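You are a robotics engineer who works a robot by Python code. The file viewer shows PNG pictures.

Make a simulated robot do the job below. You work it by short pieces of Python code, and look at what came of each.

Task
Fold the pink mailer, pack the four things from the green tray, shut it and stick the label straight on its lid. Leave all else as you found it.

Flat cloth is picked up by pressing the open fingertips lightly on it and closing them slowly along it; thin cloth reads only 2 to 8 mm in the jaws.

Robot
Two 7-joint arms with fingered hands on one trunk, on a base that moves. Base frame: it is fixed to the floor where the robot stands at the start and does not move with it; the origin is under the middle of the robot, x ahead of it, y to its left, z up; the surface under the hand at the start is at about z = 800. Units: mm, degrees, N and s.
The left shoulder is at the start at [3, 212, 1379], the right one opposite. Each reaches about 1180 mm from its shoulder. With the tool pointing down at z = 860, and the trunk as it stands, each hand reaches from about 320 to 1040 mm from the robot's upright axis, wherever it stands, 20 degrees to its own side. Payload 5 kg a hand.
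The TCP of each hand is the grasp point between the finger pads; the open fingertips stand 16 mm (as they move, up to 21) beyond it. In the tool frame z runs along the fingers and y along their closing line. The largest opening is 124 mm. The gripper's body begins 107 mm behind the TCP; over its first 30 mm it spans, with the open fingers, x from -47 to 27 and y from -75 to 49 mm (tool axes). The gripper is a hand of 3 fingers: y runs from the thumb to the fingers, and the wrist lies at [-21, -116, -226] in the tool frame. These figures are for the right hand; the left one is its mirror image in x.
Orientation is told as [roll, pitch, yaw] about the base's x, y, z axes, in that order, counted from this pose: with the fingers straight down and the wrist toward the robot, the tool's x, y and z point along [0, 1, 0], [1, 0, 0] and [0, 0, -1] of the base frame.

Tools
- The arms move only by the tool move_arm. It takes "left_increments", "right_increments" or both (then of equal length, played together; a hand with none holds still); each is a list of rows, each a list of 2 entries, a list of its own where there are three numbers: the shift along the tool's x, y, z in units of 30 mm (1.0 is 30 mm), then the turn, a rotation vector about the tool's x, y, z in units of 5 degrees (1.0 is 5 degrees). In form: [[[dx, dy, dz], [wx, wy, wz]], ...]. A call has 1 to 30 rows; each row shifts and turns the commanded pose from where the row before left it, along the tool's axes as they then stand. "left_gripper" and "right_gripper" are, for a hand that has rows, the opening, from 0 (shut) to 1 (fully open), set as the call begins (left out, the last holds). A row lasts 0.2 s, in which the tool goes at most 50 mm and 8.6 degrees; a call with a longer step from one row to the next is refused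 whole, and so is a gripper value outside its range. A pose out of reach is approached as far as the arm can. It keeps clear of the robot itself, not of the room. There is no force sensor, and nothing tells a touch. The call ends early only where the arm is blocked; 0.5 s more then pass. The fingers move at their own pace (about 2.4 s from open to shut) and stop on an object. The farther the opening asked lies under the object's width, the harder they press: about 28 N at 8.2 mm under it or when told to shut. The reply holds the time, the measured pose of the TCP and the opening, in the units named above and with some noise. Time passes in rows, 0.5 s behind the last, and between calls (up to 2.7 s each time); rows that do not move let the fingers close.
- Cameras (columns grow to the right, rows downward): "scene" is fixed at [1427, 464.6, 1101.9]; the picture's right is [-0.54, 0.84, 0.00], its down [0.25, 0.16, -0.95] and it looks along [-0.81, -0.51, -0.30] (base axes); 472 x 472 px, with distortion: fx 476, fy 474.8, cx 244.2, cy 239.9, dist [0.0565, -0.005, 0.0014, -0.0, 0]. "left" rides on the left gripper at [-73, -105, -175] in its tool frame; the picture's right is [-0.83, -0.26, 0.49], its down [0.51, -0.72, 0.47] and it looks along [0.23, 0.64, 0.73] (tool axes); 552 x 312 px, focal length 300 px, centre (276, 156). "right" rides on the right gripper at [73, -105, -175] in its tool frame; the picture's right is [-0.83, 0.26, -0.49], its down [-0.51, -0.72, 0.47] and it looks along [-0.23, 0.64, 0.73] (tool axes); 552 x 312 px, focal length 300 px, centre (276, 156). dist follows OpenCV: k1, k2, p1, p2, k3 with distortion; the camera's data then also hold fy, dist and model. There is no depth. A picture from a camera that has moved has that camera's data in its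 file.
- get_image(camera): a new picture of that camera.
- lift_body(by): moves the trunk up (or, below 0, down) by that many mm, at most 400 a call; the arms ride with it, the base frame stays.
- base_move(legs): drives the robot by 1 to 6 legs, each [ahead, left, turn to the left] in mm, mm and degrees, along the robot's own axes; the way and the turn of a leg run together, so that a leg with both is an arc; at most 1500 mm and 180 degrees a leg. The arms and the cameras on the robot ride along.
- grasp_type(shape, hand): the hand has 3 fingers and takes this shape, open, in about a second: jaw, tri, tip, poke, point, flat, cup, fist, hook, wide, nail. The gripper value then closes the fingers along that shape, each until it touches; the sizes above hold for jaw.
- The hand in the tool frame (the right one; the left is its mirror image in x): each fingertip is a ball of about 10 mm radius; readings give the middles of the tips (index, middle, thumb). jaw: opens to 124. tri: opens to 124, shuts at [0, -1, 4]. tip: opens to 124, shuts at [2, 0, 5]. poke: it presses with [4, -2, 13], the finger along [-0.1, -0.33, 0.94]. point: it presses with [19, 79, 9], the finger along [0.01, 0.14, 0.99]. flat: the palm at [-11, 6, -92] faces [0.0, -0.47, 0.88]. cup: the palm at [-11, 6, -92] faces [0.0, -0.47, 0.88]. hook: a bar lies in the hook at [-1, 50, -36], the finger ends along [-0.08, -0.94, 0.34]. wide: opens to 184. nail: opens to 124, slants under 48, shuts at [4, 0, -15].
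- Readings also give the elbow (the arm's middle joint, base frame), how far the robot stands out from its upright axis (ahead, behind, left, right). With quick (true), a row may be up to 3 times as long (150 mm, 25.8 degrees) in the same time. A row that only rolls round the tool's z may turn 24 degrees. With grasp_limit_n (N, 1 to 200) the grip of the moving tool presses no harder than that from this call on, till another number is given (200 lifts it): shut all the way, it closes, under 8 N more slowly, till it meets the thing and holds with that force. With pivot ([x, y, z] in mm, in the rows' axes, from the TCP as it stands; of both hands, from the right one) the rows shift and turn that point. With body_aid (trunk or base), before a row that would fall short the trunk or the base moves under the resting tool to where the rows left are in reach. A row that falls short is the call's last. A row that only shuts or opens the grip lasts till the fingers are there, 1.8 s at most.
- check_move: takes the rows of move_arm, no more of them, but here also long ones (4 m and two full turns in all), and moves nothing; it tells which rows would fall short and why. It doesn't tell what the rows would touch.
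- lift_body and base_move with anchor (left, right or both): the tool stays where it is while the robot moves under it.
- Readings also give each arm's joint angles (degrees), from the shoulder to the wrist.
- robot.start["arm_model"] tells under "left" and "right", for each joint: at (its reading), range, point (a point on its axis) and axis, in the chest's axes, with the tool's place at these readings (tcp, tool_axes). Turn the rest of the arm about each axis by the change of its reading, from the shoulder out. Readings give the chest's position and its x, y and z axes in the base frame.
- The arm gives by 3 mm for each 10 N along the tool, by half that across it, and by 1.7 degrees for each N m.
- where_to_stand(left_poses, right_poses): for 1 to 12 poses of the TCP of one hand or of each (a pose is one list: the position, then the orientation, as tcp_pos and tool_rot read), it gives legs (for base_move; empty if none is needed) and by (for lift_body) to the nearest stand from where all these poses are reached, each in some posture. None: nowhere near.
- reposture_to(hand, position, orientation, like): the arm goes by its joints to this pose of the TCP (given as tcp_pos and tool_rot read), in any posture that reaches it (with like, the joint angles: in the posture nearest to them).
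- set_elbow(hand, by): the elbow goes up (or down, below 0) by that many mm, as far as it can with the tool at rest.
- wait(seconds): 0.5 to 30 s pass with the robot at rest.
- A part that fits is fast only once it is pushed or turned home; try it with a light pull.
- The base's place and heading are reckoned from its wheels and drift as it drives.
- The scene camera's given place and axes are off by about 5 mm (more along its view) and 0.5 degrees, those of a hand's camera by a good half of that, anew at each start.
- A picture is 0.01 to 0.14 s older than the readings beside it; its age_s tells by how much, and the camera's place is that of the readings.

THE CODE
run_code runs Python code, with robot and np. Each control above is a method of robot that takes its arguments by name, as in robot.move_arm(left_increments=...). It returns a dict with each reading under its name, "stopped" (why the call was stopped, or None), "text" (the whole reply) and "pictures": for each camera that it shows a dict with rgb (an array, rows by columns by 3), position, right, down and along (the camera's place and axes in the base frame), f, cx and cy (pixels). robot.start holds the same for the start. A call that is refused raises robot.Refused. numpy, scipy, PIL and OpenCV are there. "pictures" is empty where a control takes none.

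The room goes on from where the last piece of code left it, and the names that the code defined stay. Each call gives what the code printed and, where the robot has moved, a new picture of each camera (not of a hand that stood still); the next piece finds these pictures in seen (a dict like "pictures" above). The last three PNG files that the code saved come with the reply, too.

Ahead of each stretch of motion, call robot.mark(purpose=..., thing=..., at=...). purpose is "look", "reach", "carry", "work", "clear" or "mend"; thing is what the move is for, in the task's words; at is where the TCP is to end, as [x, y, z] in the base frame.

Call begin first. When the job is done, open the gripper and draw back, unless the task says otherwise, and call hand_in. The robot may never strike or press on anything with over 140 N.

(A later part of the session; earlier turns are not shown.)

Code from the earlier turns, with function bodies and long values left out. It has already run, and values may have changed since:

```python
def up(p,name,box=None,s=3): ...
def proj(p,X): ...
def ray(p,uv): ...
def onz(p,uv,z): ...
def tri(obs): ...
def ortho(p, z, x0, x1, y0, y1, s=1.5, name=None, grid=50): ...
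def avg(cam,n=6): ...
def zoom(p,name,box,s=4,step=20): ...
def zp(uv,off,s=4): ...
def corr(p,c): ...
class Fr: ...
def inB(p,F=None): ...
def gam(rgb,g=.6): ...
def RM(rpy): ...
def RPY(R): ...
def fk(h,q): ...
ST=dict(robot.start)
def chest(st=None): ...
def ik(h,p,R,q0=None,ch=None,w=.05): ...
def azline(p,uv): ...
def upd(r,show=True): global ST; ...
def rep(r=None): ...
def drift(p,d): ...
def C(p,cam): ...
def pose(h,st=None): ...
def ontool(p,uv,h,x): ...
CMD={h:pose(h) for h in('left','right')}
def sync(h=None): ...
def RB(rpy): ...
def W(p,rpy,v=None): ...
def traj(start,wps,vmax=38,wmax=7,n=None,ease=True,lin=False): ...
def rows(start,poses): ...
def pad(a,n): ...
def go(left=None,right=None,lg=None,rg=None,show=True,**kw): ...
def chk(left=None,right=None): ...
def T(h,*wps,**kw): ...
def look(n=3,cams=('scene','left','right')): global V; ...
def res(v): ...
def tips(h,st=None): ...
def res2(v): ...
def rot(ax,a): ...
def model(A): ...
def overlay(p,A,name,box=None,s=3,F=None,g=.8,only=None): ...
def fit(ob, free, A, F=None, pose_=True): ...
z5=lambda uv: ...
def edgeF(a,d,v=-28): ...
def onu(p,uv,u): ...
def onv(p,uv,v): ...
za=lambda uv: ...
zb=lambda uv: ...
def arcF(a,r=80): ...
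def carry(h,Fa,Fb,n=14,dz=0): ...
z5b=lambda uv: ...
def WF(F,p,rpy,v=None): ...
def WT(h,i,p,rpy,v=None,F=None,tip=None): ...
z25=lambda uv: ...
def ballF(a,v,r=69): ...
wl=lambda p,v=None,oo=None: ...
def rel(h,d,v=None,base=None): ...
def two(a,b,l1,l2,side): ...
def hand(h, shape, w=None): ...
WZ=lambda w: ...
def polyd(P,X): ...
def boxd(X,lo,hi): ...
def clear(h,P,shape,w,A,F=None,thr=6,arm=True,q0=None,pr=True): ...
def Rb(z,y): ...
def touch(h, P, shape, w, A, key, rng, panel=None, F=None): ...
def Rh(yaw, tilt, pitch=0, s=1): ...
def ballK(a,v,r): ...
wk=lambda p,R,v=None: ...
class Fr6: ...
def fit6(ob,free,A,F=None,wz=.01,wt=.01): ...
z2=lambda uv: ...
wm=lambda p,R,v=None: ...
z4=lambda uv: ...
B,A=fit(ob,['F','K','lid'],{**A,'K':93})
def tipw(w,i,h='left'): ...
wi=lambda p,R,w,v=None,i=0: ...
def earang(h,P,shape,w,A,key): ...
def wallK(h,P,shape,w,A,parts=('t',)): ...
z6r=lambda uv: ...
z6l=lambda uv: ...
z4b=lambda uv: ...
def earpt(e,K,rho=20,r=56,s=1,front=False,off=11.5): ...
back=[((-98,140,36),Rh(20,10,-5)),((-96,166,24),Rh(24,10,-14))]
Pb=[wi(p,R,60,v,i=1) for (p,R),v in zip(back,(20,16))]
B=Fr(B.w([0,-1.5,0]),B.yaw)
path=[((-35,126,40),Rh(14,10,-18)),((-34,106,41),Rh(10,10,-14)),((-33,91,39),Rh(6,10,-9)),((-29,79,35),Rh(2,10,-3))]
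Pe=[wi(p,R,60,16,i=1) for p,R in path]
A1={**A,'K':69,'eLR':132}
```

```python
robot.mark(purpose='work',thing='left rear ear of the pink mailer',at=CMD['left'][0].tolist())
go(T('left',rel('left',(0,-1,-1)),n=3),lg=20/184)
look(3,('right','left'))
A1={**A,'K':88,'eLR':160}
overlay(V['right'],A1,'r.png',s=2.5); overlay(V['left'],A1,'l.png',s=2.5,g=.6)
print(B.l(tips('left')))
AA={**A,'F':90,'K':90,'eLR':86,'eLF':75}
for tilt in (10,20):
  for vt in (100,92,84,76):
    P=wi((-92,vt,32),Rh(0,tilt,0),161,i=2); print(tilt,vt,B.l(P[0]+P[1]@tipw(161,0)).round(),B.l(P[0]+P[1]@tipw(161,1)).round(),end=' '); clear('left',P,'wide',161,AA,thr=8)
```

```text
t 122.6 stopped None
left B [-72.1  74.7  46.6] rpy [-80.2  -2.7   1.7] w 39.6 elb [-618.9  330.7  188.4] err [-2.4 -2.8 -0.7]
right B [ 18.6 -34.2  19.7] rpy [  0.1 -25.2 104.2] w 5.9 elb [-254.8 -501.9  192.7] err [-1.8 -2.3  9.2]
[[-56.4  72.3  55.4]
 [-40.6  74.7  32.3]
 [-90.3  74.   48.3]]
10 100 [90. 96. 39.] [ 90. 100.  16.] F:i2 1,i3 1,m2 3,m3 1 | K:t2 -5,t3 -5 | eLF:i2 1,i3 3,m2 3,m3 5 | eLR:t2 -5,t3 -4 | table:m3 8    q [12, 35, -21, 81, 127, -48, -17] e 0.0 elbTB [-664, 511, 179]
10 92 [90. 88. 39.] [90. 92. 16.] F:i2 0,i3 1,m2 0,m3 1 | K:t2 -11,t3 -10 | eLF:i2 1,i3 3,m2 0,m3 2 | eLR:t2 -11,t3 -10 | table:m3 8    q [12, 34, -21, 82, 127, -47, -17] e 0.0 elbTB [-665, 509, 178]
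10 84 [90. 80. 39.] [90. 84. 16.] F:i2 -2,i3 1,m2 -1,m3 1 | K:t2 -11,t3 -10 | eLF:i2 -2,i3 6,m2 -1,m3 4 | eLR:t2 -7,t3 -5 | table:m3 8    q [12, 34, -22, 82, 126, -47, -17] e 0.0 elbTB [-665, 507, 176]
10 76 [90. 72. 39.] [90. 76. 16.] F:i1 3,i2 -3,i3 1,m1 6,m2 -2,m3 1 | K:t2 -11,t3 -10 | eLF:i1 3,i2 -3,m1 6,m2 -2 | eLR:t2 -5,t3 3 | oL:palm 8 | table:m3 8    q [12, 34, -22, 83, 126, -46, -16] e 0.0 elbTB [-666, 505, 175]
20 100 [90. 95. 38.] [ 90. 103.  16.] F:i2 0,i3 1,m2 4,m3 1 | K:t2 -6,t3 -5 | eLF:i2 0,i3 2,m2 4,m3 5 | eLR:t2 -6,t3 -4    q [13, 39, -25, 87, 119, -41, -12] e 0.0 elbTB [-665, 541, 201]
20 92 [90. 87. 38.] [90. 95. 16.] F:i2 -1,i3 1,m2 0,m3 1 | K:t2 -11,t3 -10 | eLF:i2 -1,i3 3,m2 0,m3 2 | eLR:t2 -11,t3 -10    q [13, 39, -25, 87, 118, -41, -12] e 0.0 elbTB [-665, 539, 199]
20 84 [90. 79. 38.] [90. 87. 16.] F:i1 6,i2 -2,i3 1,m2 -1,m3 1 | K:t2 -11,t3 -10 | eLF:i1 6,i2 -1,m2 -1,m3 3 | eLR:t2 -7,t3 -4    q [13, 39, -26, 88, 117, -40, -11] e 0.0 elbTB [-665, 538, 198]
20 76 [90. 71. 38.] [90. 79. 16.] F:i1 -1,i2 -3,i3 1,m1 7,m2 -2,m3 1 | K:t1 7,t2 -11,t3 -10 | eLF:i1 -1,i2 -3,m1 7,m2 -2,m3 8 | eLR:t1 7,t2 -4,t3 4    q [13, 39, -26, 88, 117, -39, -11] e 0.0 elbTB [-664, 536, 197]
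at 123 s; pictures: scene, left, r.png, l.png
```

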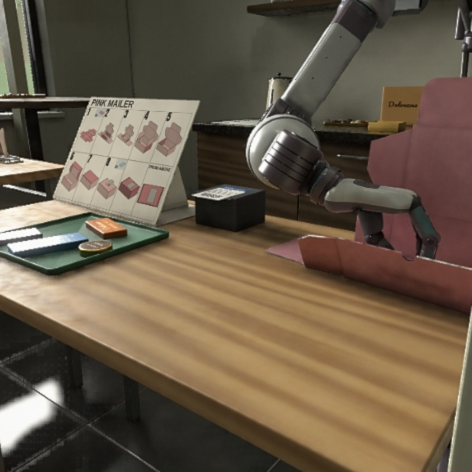

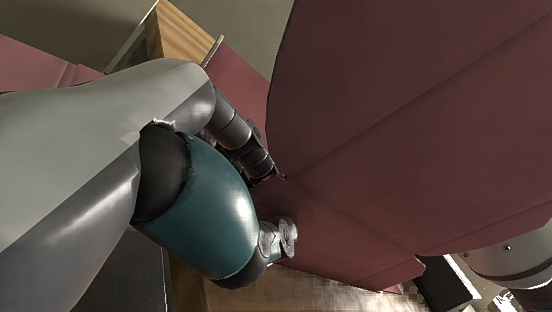

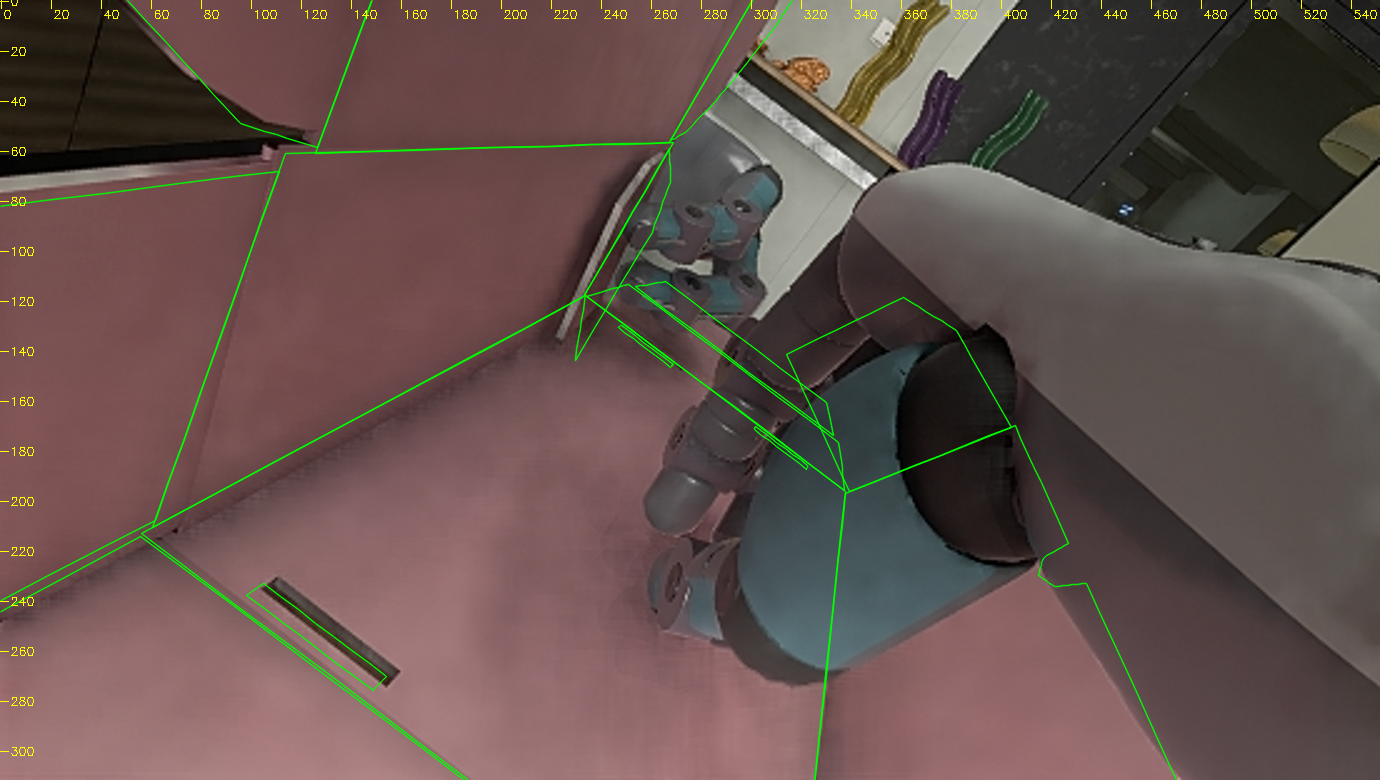

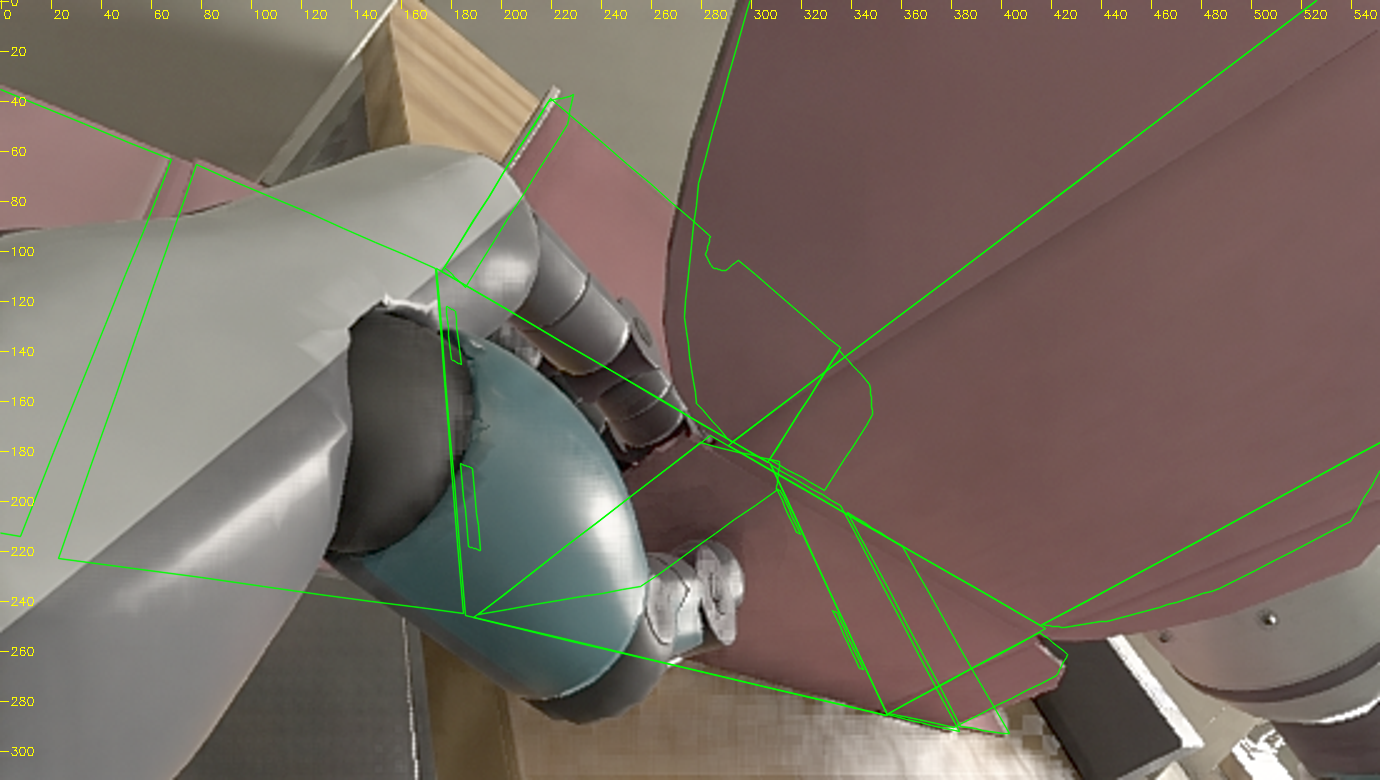

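```python
sched=[(5,(-96,77,46)),(12,(-101,84,44)),(19,(-106,92,42)),(26,(-110,97,40)),(30,(-112,100,38)),(30,(-112,100,37)),(28,(-112,99,36)),(25,(-111,98,36)),(23,(-110,97,36)),(21,(-109,96,36)),(19,(-108,96,36)),(18,(-107,96,36)),(17.5,(-106,96,36))]
tl=[]
for k,(y,p) in enumerate(sched):
    w=min(184,22+15.4*k); P=wi(p,Rh(y,10+k/6,min(0,-2+k)),w,i=2); tl.append(P[:2])
    if k%2==0:
        print(k,round(w),B.l(P[0]+P[1]@tipw(w,0)).round(),end=' '); clear('left',P,'wide',w,{**A,'K':(85,72,66,64,64,66,68)[k//2],'eLR':(160,100,88,88,88,88,88)[k//2]},thr=4)
robot.mark(purpose='reach',thing='front and back walls of the pink mailer',at=tl[-1][0].tolist())
go(tl,lg=1.0)
look(4)
A1={**A,'K':68,'eLR':88}
overlay(V['right'],A1,'r.png',s=2.5); overlay(V['left'],A1,'l.png',s=2.5,g=.6)
print(B.l(tips('left')),ST['left_fingertips'],ST['left_joint angles'])
```

```text
0 22 [-53.  77.  54.] K:t3 1 | eLR:m3 4    q [-1, 37, -15, 95, 129, -40, -20] e 0.0 elbTB [-758, 523, 187]
2 53 [-35. 112.  49.] K:t3 0 | eLR:i3 -3,m3 -1    q [-8, 36, -11, 100, 128, -27, -18] e 0.0 elbTB [-803, 512, 186]
4 84 [-20. 149.  45.] K:t3 2    q [-12, 33, -8, 103, 127, -17, -19] e 0.0 elbTB [-832, 488, 179]
6 114 [  9. 159.  43.] K:t3 1    q [-9, 34, -9, 100, 128, -19, -18] e 0.0 elbTB [-812, 497, 179]
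8 145 [ 45. 158.  43.] K:t2 0,t3 -1 | eLR:t2 0,t3 1    q [-4, 35, -13, 96, 127, -23, -17] e 0.0 elbTB [-775, 509, 179]
10 176 [ 80. 156.  43.] K:t2 -4,t3 -3 | eLR:t2 -4,t3 -3    q [1, 35, -16, 93, 126, -26, -16] e 0.0 elbTB [-741, 512, 177]
12 184 [ 91. 154.  43.] K:t2 -6,t3 -4 | eLR:t2 -6,t3 -4    q [3, 36, -17, 92, 126, -28, -15] e 0.0 elbTB [-730, 513, 178]
t 126.3 stopped None
left B [ -2.5 106.8  29.3] rpy [-77.9   0.2  17.4] w 183.6 elb [-601.9  323.5  182.6] err [-1.8  0.5 -1. ]
right B [ 19.6 -33.3  20.1] rpy [ -0.1 -25.1 104.3] w 5.4 elb [-256.1 -500.4  190.6] err [-0.8 -1.4  9.6]
[[  88.8  153.    41.4]
 [  87.3  157.3   16.7]
 [-108.    96.5   30.2]] [[-8.7, 100.9, -19.0], [16.4, 100.9, -18.3], [4.0, -103.7, -21.3]] [3.0, 36.1, -17.7, 91.5, 127.0, -27.4, -16.1]
at 126 s; pictures: scene, left, r.png, l.png
```

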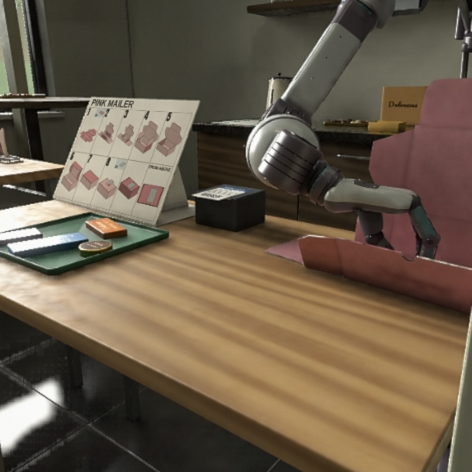

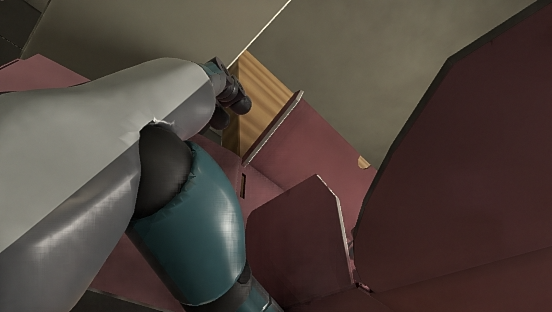

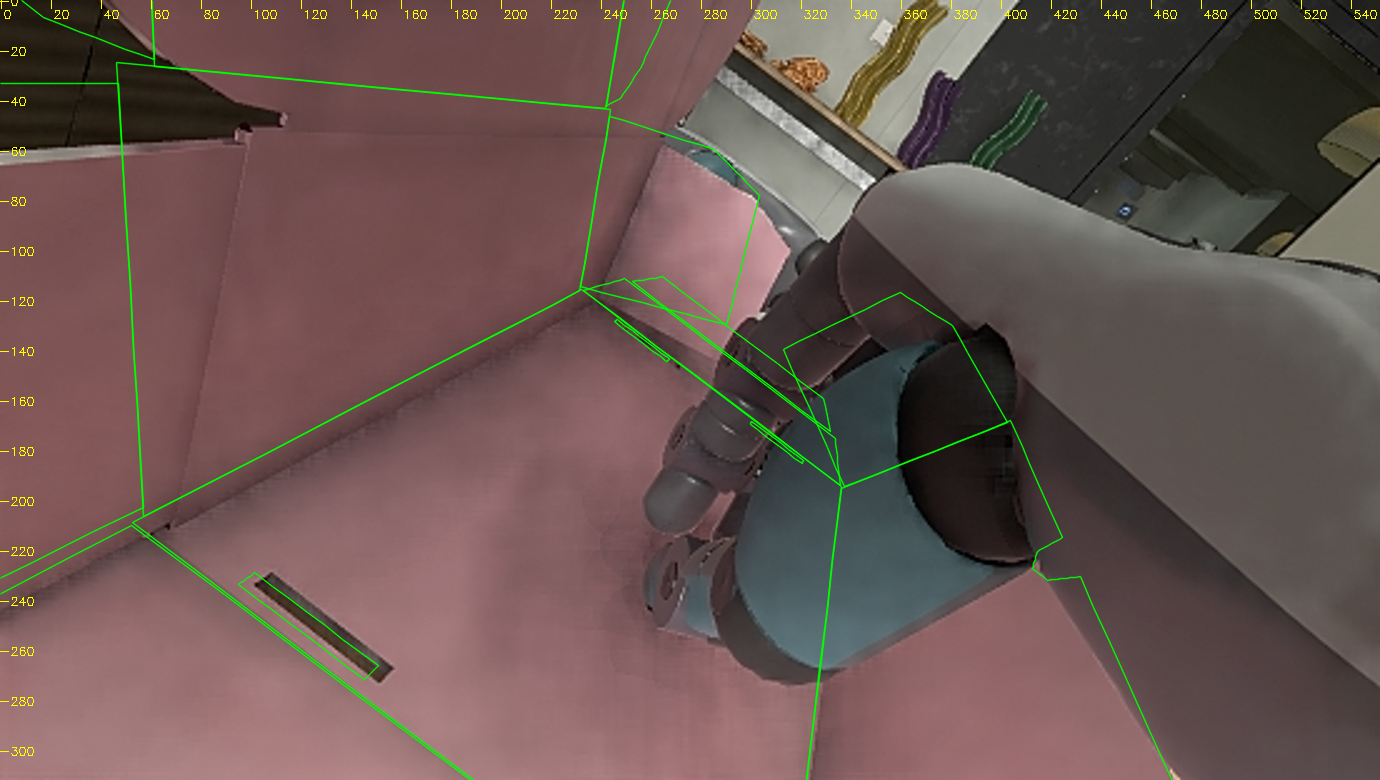

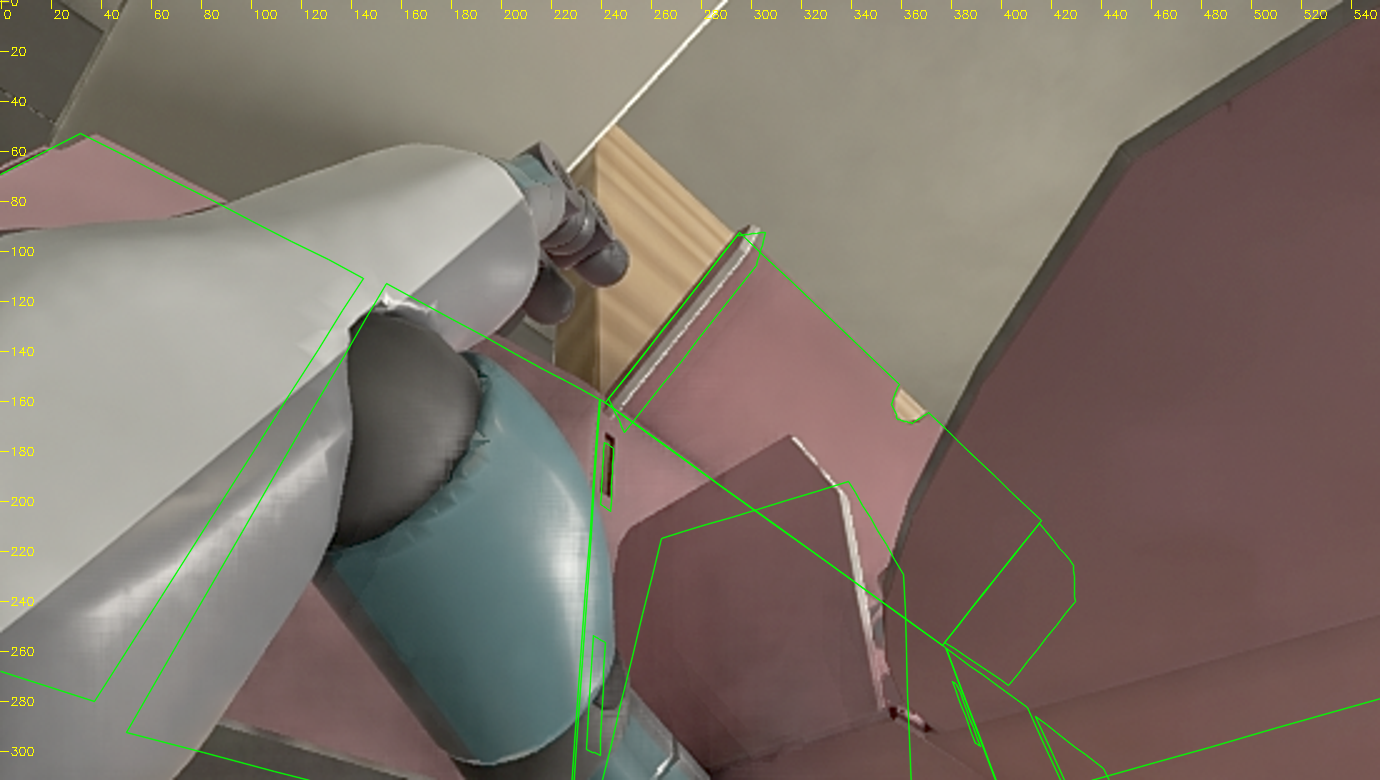

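```python
sV,lV,rV=V['scene'],V['left'],V['right']
ob=[(rV,'base',(-55.5,-111.8),z25((263,578))),(rV,'base',(-24.5,-111.8),z25((385,675))),(rV,'K',(-161,-114.5),z25((250,140))),(rV,'K',(-161,114.5),z25((662,140))),(rV,'base',(-24.5,111.8),z25((682,367))),
(lV,'base',(55.5,111.8),z25((610,435))),(lV,'base',(24.5,111.8),z25((608,497))),(lV,'F',(148,0),z25((903,418))),(lV,'F',(159.5,114.5),z25((745,230))),(lV,'K',(-161,112),z25((905,712))),(lV,'wL',(-225,181),z25((1125,152))),(lV,'iL',(70.5,287.5),z25((95,135))),
(lV,'eLR',(-141,186.5),z25((793,437))),(rV,'eLR',(-141,186.5),z25((790,252))),(lV,'eLR',(-155,163),z25((845,497))),(rV,'eLR',(-155,163),z25((755,200))),(sV,'F',(148,0),z4b((688,718))),(sV,'F',(159.5,-114.5),z4b((385,633)))]
B2,A2=fit(ob,['F','K','lid','eLR','oL'],{**A,'K':83,'eLR':88})
print(B.l(B2.c),B2.yaw-B.yaw,B2.l(tips('left')))
overlay(lV,A2,'l.png',s=2.5,g=.6,F=B2); overlay(rV,A2,'r.png',s=2.5,F=B2)
for uv in [(420,430),(560,720),(630,765)]: print(uv,ontool(lV,z25(uv),'left',0),ontool(lV,z25(uv),'left',4))
P,R=pose('left'); fn=model(A2)[1]
for rho in (20,30,40): print((B2.w(fn['K'](np.array([-78-rho,114.5,-2.7])))-P)@R)
nm,c,r=hand('left','wide',184); print(c[[i for i,n in enumerate(nm) if n[0]=='t']].round())
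```

```text
fit [677.6 345.7 803.1] -9.28 {'F': 68.6, 'K': 82.1, 'lid': -2.8, 'eLR': 90.8, 'oL': -9.2} res [ 0.8  2.3  1.   1.2  1.9 -7.1  1.3 -2.4 -1.4  0.  -0.2 -0.  -1.  -0.9 -0.6 -0.4 -0.2 -0.6  3.4 -0.6 -1.   0.7 -0.  -0.  -1.5  3.1 -1.4  1.5 -0.1 -2.2  0.1
  0.3 -1.4  0.3  1.1 -1.8]
[4.4 0.8 0. ] -0.6955132230482679 [[  82.5  153.3   41.4]
 [  81.   157.6   16.7]
 [-113.6   94.4   30.2]]
(420, 430) [  0.  -19.  -98.6] [  4.  -14.  -94.4]
(560, 720) [  0.  -63.2 -72.2] [  4.  -60.7 -66.5]
(630, 765) [  0.  -68.1 -54.6] [  4.  -66.  -47.9]
[ 16.5 -68.8 -28.6]
[  6.9 -70.1 -31.1]
[ -2.7 -71.5 -33.6]
[[  -5.  -52. -121.]
 [  -4.  -60. -115.]
 [  -4.  -69. -109.]
 [  -3.  -77. -103.]
 [  -3.  -86.  -97.]
 [  -2.  -94.  -91.]
 [  -2. -102.  -85.]
 [  -2. -102.  -85.]
 [  -1.  -99.  -75.]
 [  -1.  -96.  -65.]
 [  -0.  -93.  -55.]
 [  -0.  -90.  -45.]
 [  -0.  -90.  -45.]
 [  -0.  -96.  -32.]
 [  -0. -103.  -20.]]
at 126 s; pictures: l.png, r.png
```

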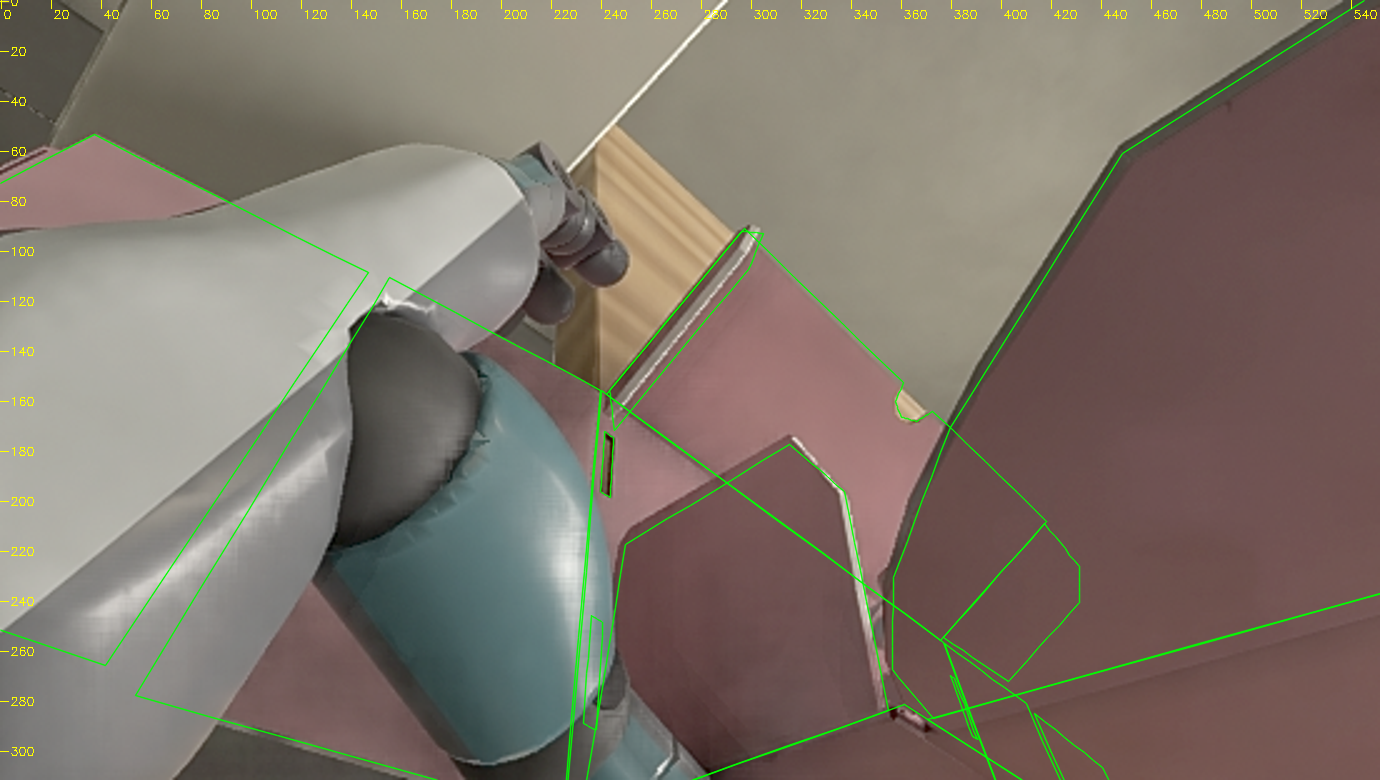

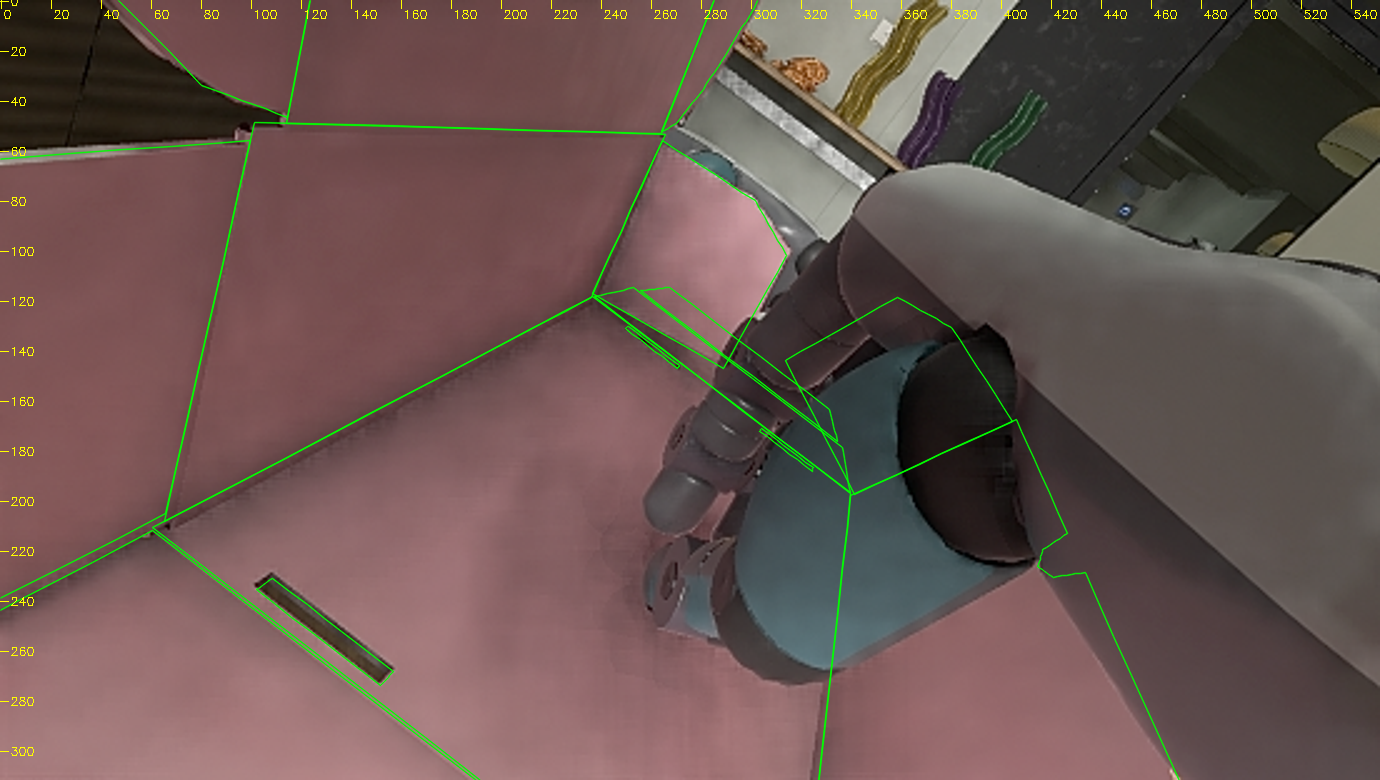

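```python
B,A=B2,A2
wc=lambda c,p,R,v=None:WT('left',0,p,R,v,tip=np.array(c,float))
Pg=[wc((2,-80,-26),(-82,114.5,29),Rh(11,12,0),12),wc((2,-88,-19.5),(-79.5,114.5,26),Rh(4,12,0),12)]
for P in Pg: print(B.l(P[0]),B.l(np.array(ST['left_fingertips'])@P[1].T+P[0]))
robot.mark(purpose='reach',thing='front and back walls of the pink mailer',at=Pg[-1][0].tolist())
go(T('left',*Pg))
look(4,('left','right'))
A1={**A,'K':91}
overlay(V['right'],A1,'r.png',s=2.5); overlay(V['left'],A1,'l.png',s=2.5,g=.6)
print(B.l(tips('left')),ST['left_fingertips'],ST['left_joint angles'])
```

```text
[  1.5 104.4  25.6] [[  97.3  140.1   38. ]
 [  96.4  144.6   13.3]
 [-104.5  105.9   26.1]]
[  9.6 101.2  23.9] [[109.1 125.   36.4]
 [108.8 129.5  11.7]
 [-95.3 115.6  24.4]]
t 127.6 stopped None
left B [  6.6 102.1  22.1] rpy [-78.1   0.1   4. ] w 183.9 elb [-545.8  317.4  183.6] err [-3.1  0.9 -1.8]
right B [ 15.8 -33.9  20.2] rpy [ -0.1 -25.1 105. ] w 5.4 elb [-251.1 -504.2  194.7] err [-0.6 -1.4  9.7]
[[106.1 125.9  34.4]
 [107.  130.4  10. ]
 [-98.9 114.4  27.2]] [[-8.7, 100.9, -19.0], [16.0, 102.2, -18.3], [-0.8, -104.4, -20.2]] [12.9, 35.7, -21.7, 80.5, 127.4, -44.7, -17.7]
at 128 s; pictures: scene, left, r.png, l.png
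```

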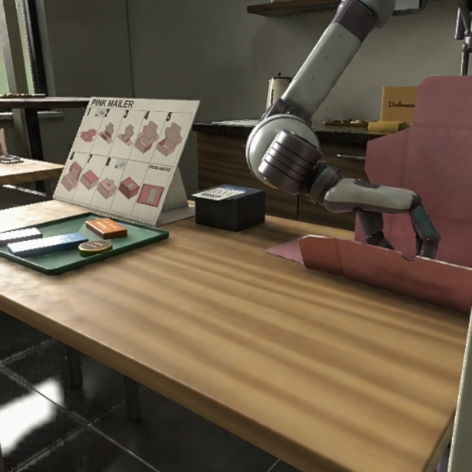

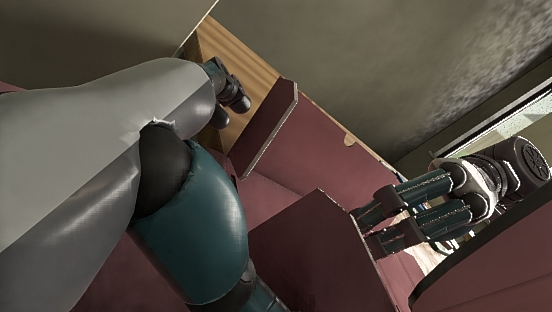

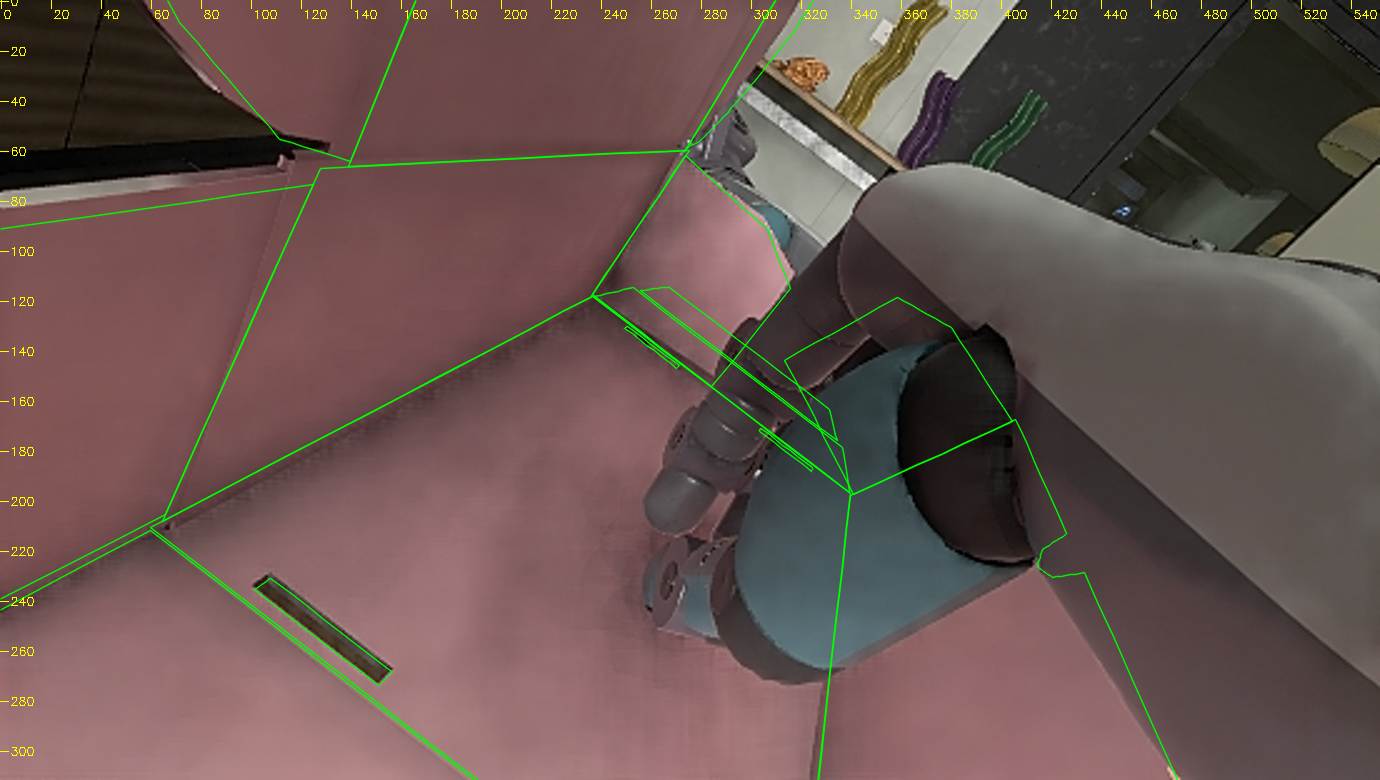

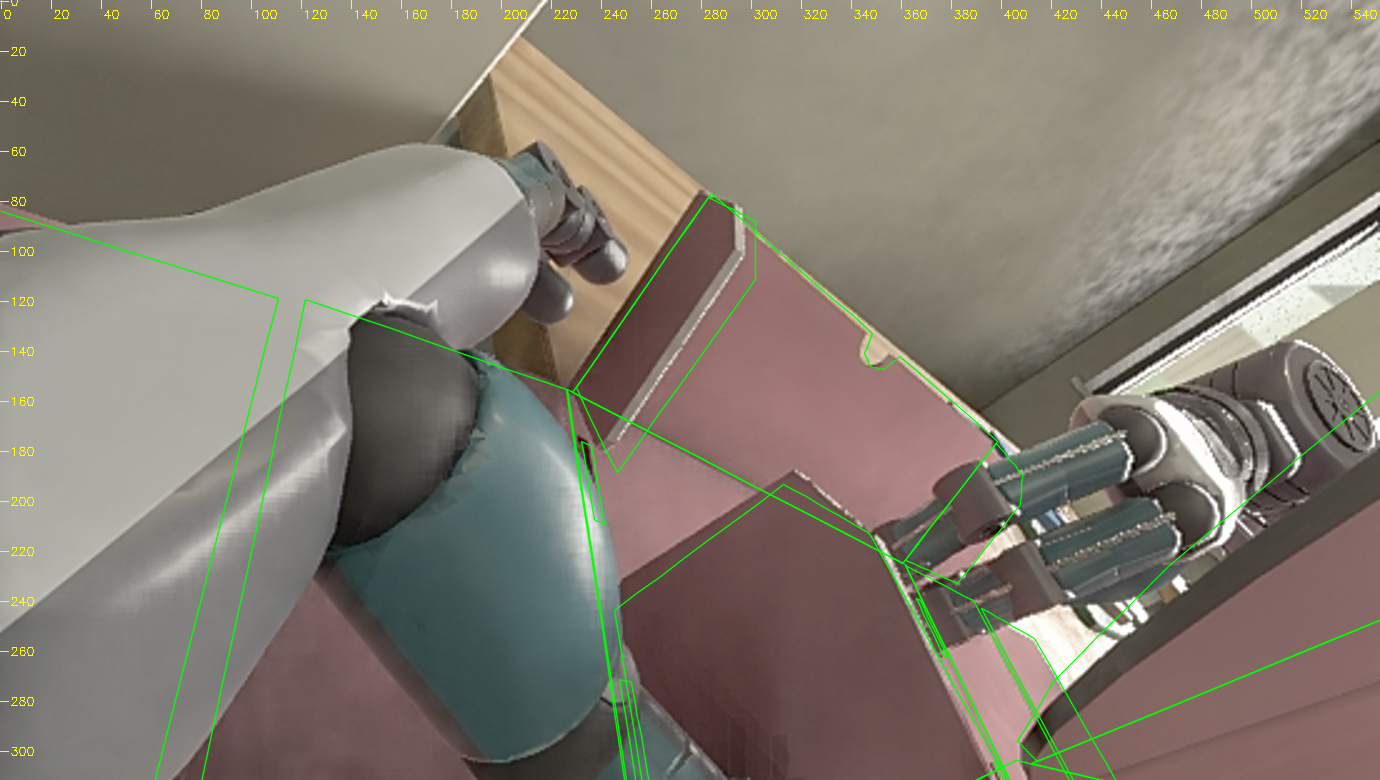

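```python
Pg=[wc((2,-88,-19.5),(-77,113.5,27),Rh(0,12,0),8),wc((2,-88,-19.5),(-77,112.5,27),Rh(-5,12,0),8)]
for P in Pg: print(B.l(P[0]),B.l(np.array(ST['left_fingertips'])@P[1].T+P[0]))
go(T('left',*Pg,n=3))
look(4,('left','right'))
A1={**A,'K':90}
overlay(V['right'],A1,'r.png',s=2.5); overlay(V['left'],A1,'l.png',s=2.5,g=.6)
print(B.l(tips('left')),ST['left_fingertips'],ST['left_joint angles'])
```

```text
[11.  94.  24.9] [[111.9 110.8  37.4]
 [113.2 115.2  13.1]
 [-93.4 113.6  29.9]]
[ 9.  85.4 24.9] [[110.9  93.3  37.4]
 [112.6  97.7  13.1]
 [-93.3 114.   29.9]]
t 128.9 stopped None
left B [ 6.  88.3 23. ] rpy [-78.3   0.   -5.6] w 184.0 elb [-505.9  317.3  188.2] err [-3.   2.8 -1.9]
right B [ 15.8 -34.   20.4] rpy [ -0.1 -25.1 105. ] w 4.5 elb [-251.1 -504.2  194.7] err [-0.6 -1.5  9.9]
[[109.   96.5  35. ]
 [109.8  99.3  11. ]
 [-95.6 117.8  27.4]] [[-8.0, 101.7, -20.3], [16.0, 102.2, -18.3], [-0.4, -104.0, -19.9]] [18.5, 34.8, -24.9, 75.1, 126.9, -54.6, -18.8]
at 129 s; pictures: scene, left, r.png, l.png
```

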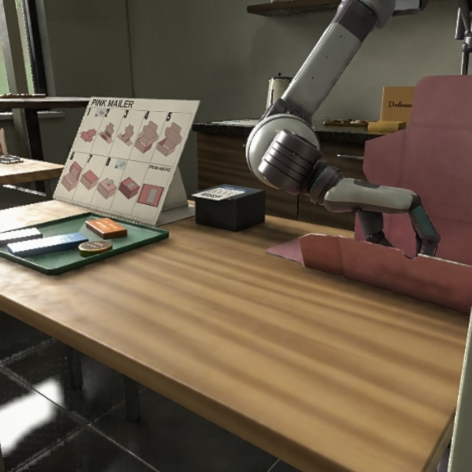

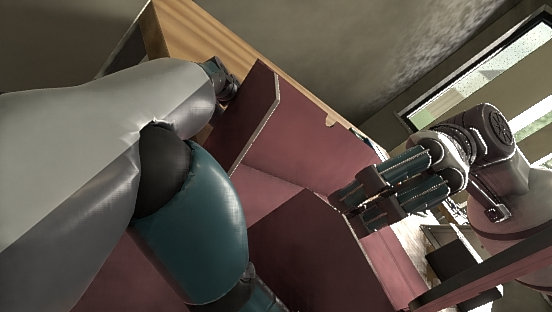

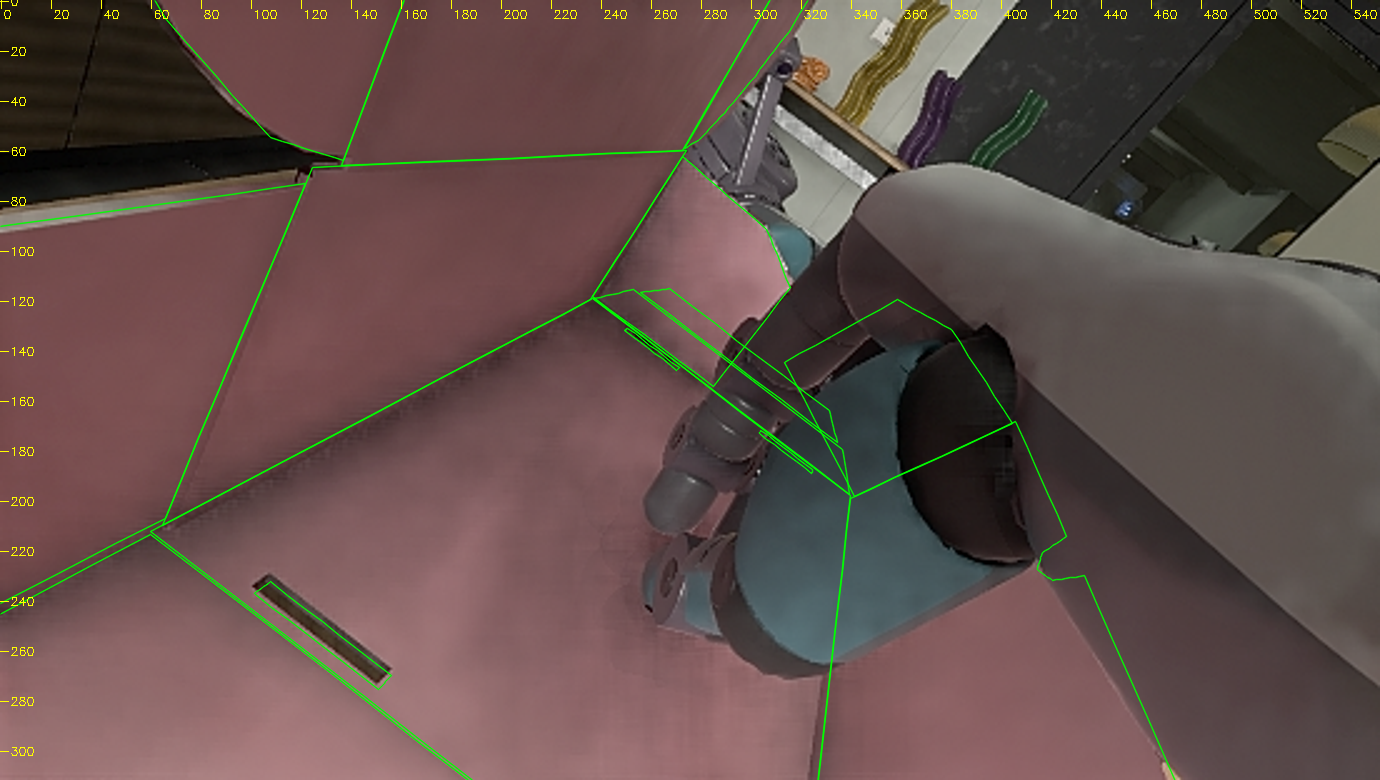

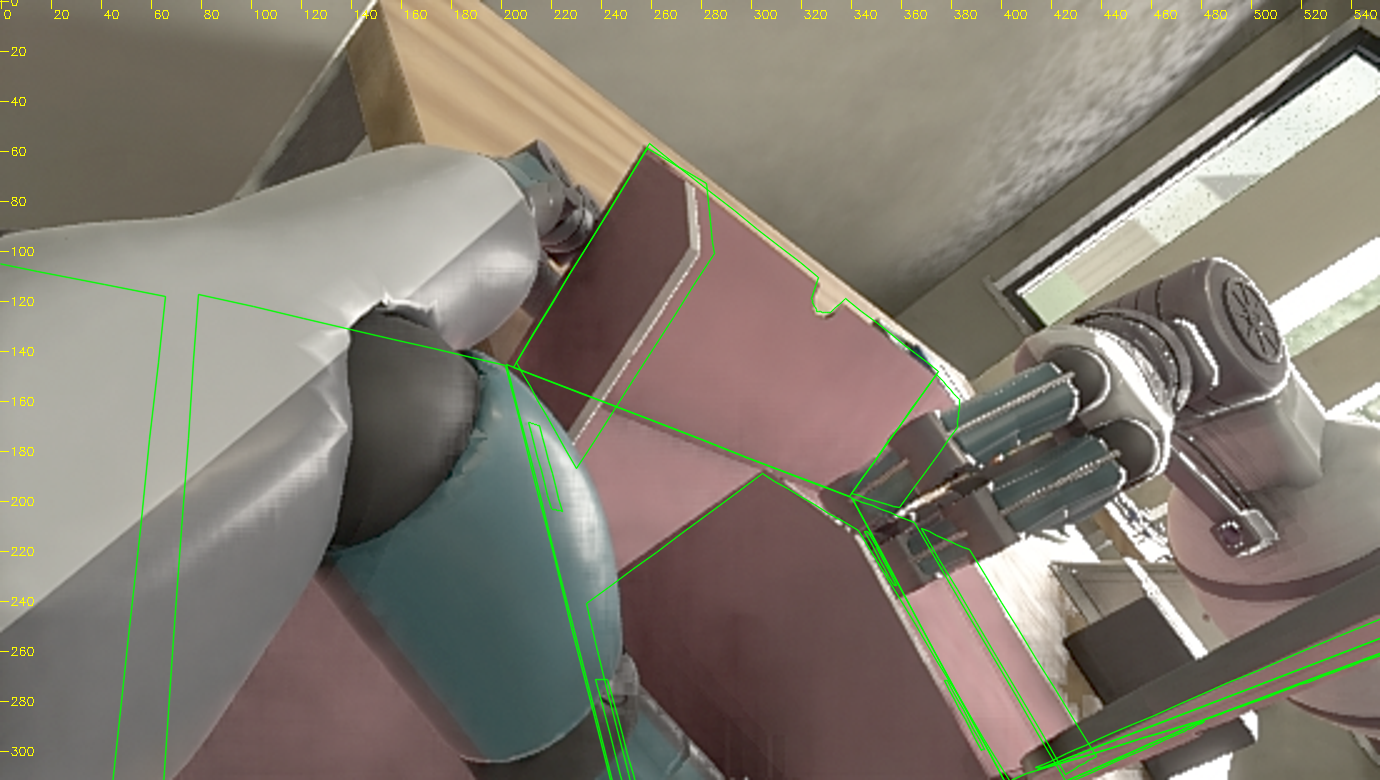

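```python
Pg=[wc((1,-78.6,-15.2),(-79.5,113,46),Rh(-5,12,0),9)]
print(B.l(Pg[0][0]))
robot.mark(purpose='work',thing='front and back walls of the pink mailer',at=Pg[-1][0].tolist())
go(T('left',*Pg,n=3))
go(T('left',rel('left',(0,0,0)),n=1),lg=163/184)
look(4)
A1={**A,'K':90,'F':90}
overlay(V['right'],A1,'r.png',s=2.5); overlay(V['left'],A1,'l.png',s=2.5,g=.6); overlay(V['scene'],A1,'s.png',box=(240,60,472,320),s=4)
print(B.l(tips('left')),ST['left_fingertips'],ST['left_joint angles'])
```

```text
[-2.5 91.1 43.8]
t 130.1 stopped None
left B [-3.9 91.4 43.9] rpy [-78.3  -0.1  -5.4] w 183.2 elb [-519.5  330.9  196.5] err [-1.3  0.3  0.1]
right B [ 16.6 -34.2  22. ] rpy [ -0.1 -25.1 105. ] w 2.3 elb [-251.1 -504.2  194.7] err [ 0.2 -1.8 11.5]
t 130.8 stopped None
left B [-4.  94.1 43. ] rpy [-78.3  -0.1  -5.4] w 175.7 elb [-517.3  331.9  201.2] err [-1.5  3.  -0.8]
right B [ 16.2 -33.9  21.6] rpy [ -0.1 -25.1 105. ] w 4.1 elb [-251.1 -504.2  194.7] err [-0.2 -1.4 11.1]
[[  98.6  100.8   55.4]
 [  91.8  100.6   29.9]
 [-101.5  118.7   45.7]] [[-8.7, 101.5, -18.5], [16.1, 94.7, -12.5], [0.3, -99.4, -15.5]] [17.1, 37.4, -25.0, 79.0, 128.0, -53.1, -17.3]
at 131 s; pictures: scene, left, r.png, l.png, s.png
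```

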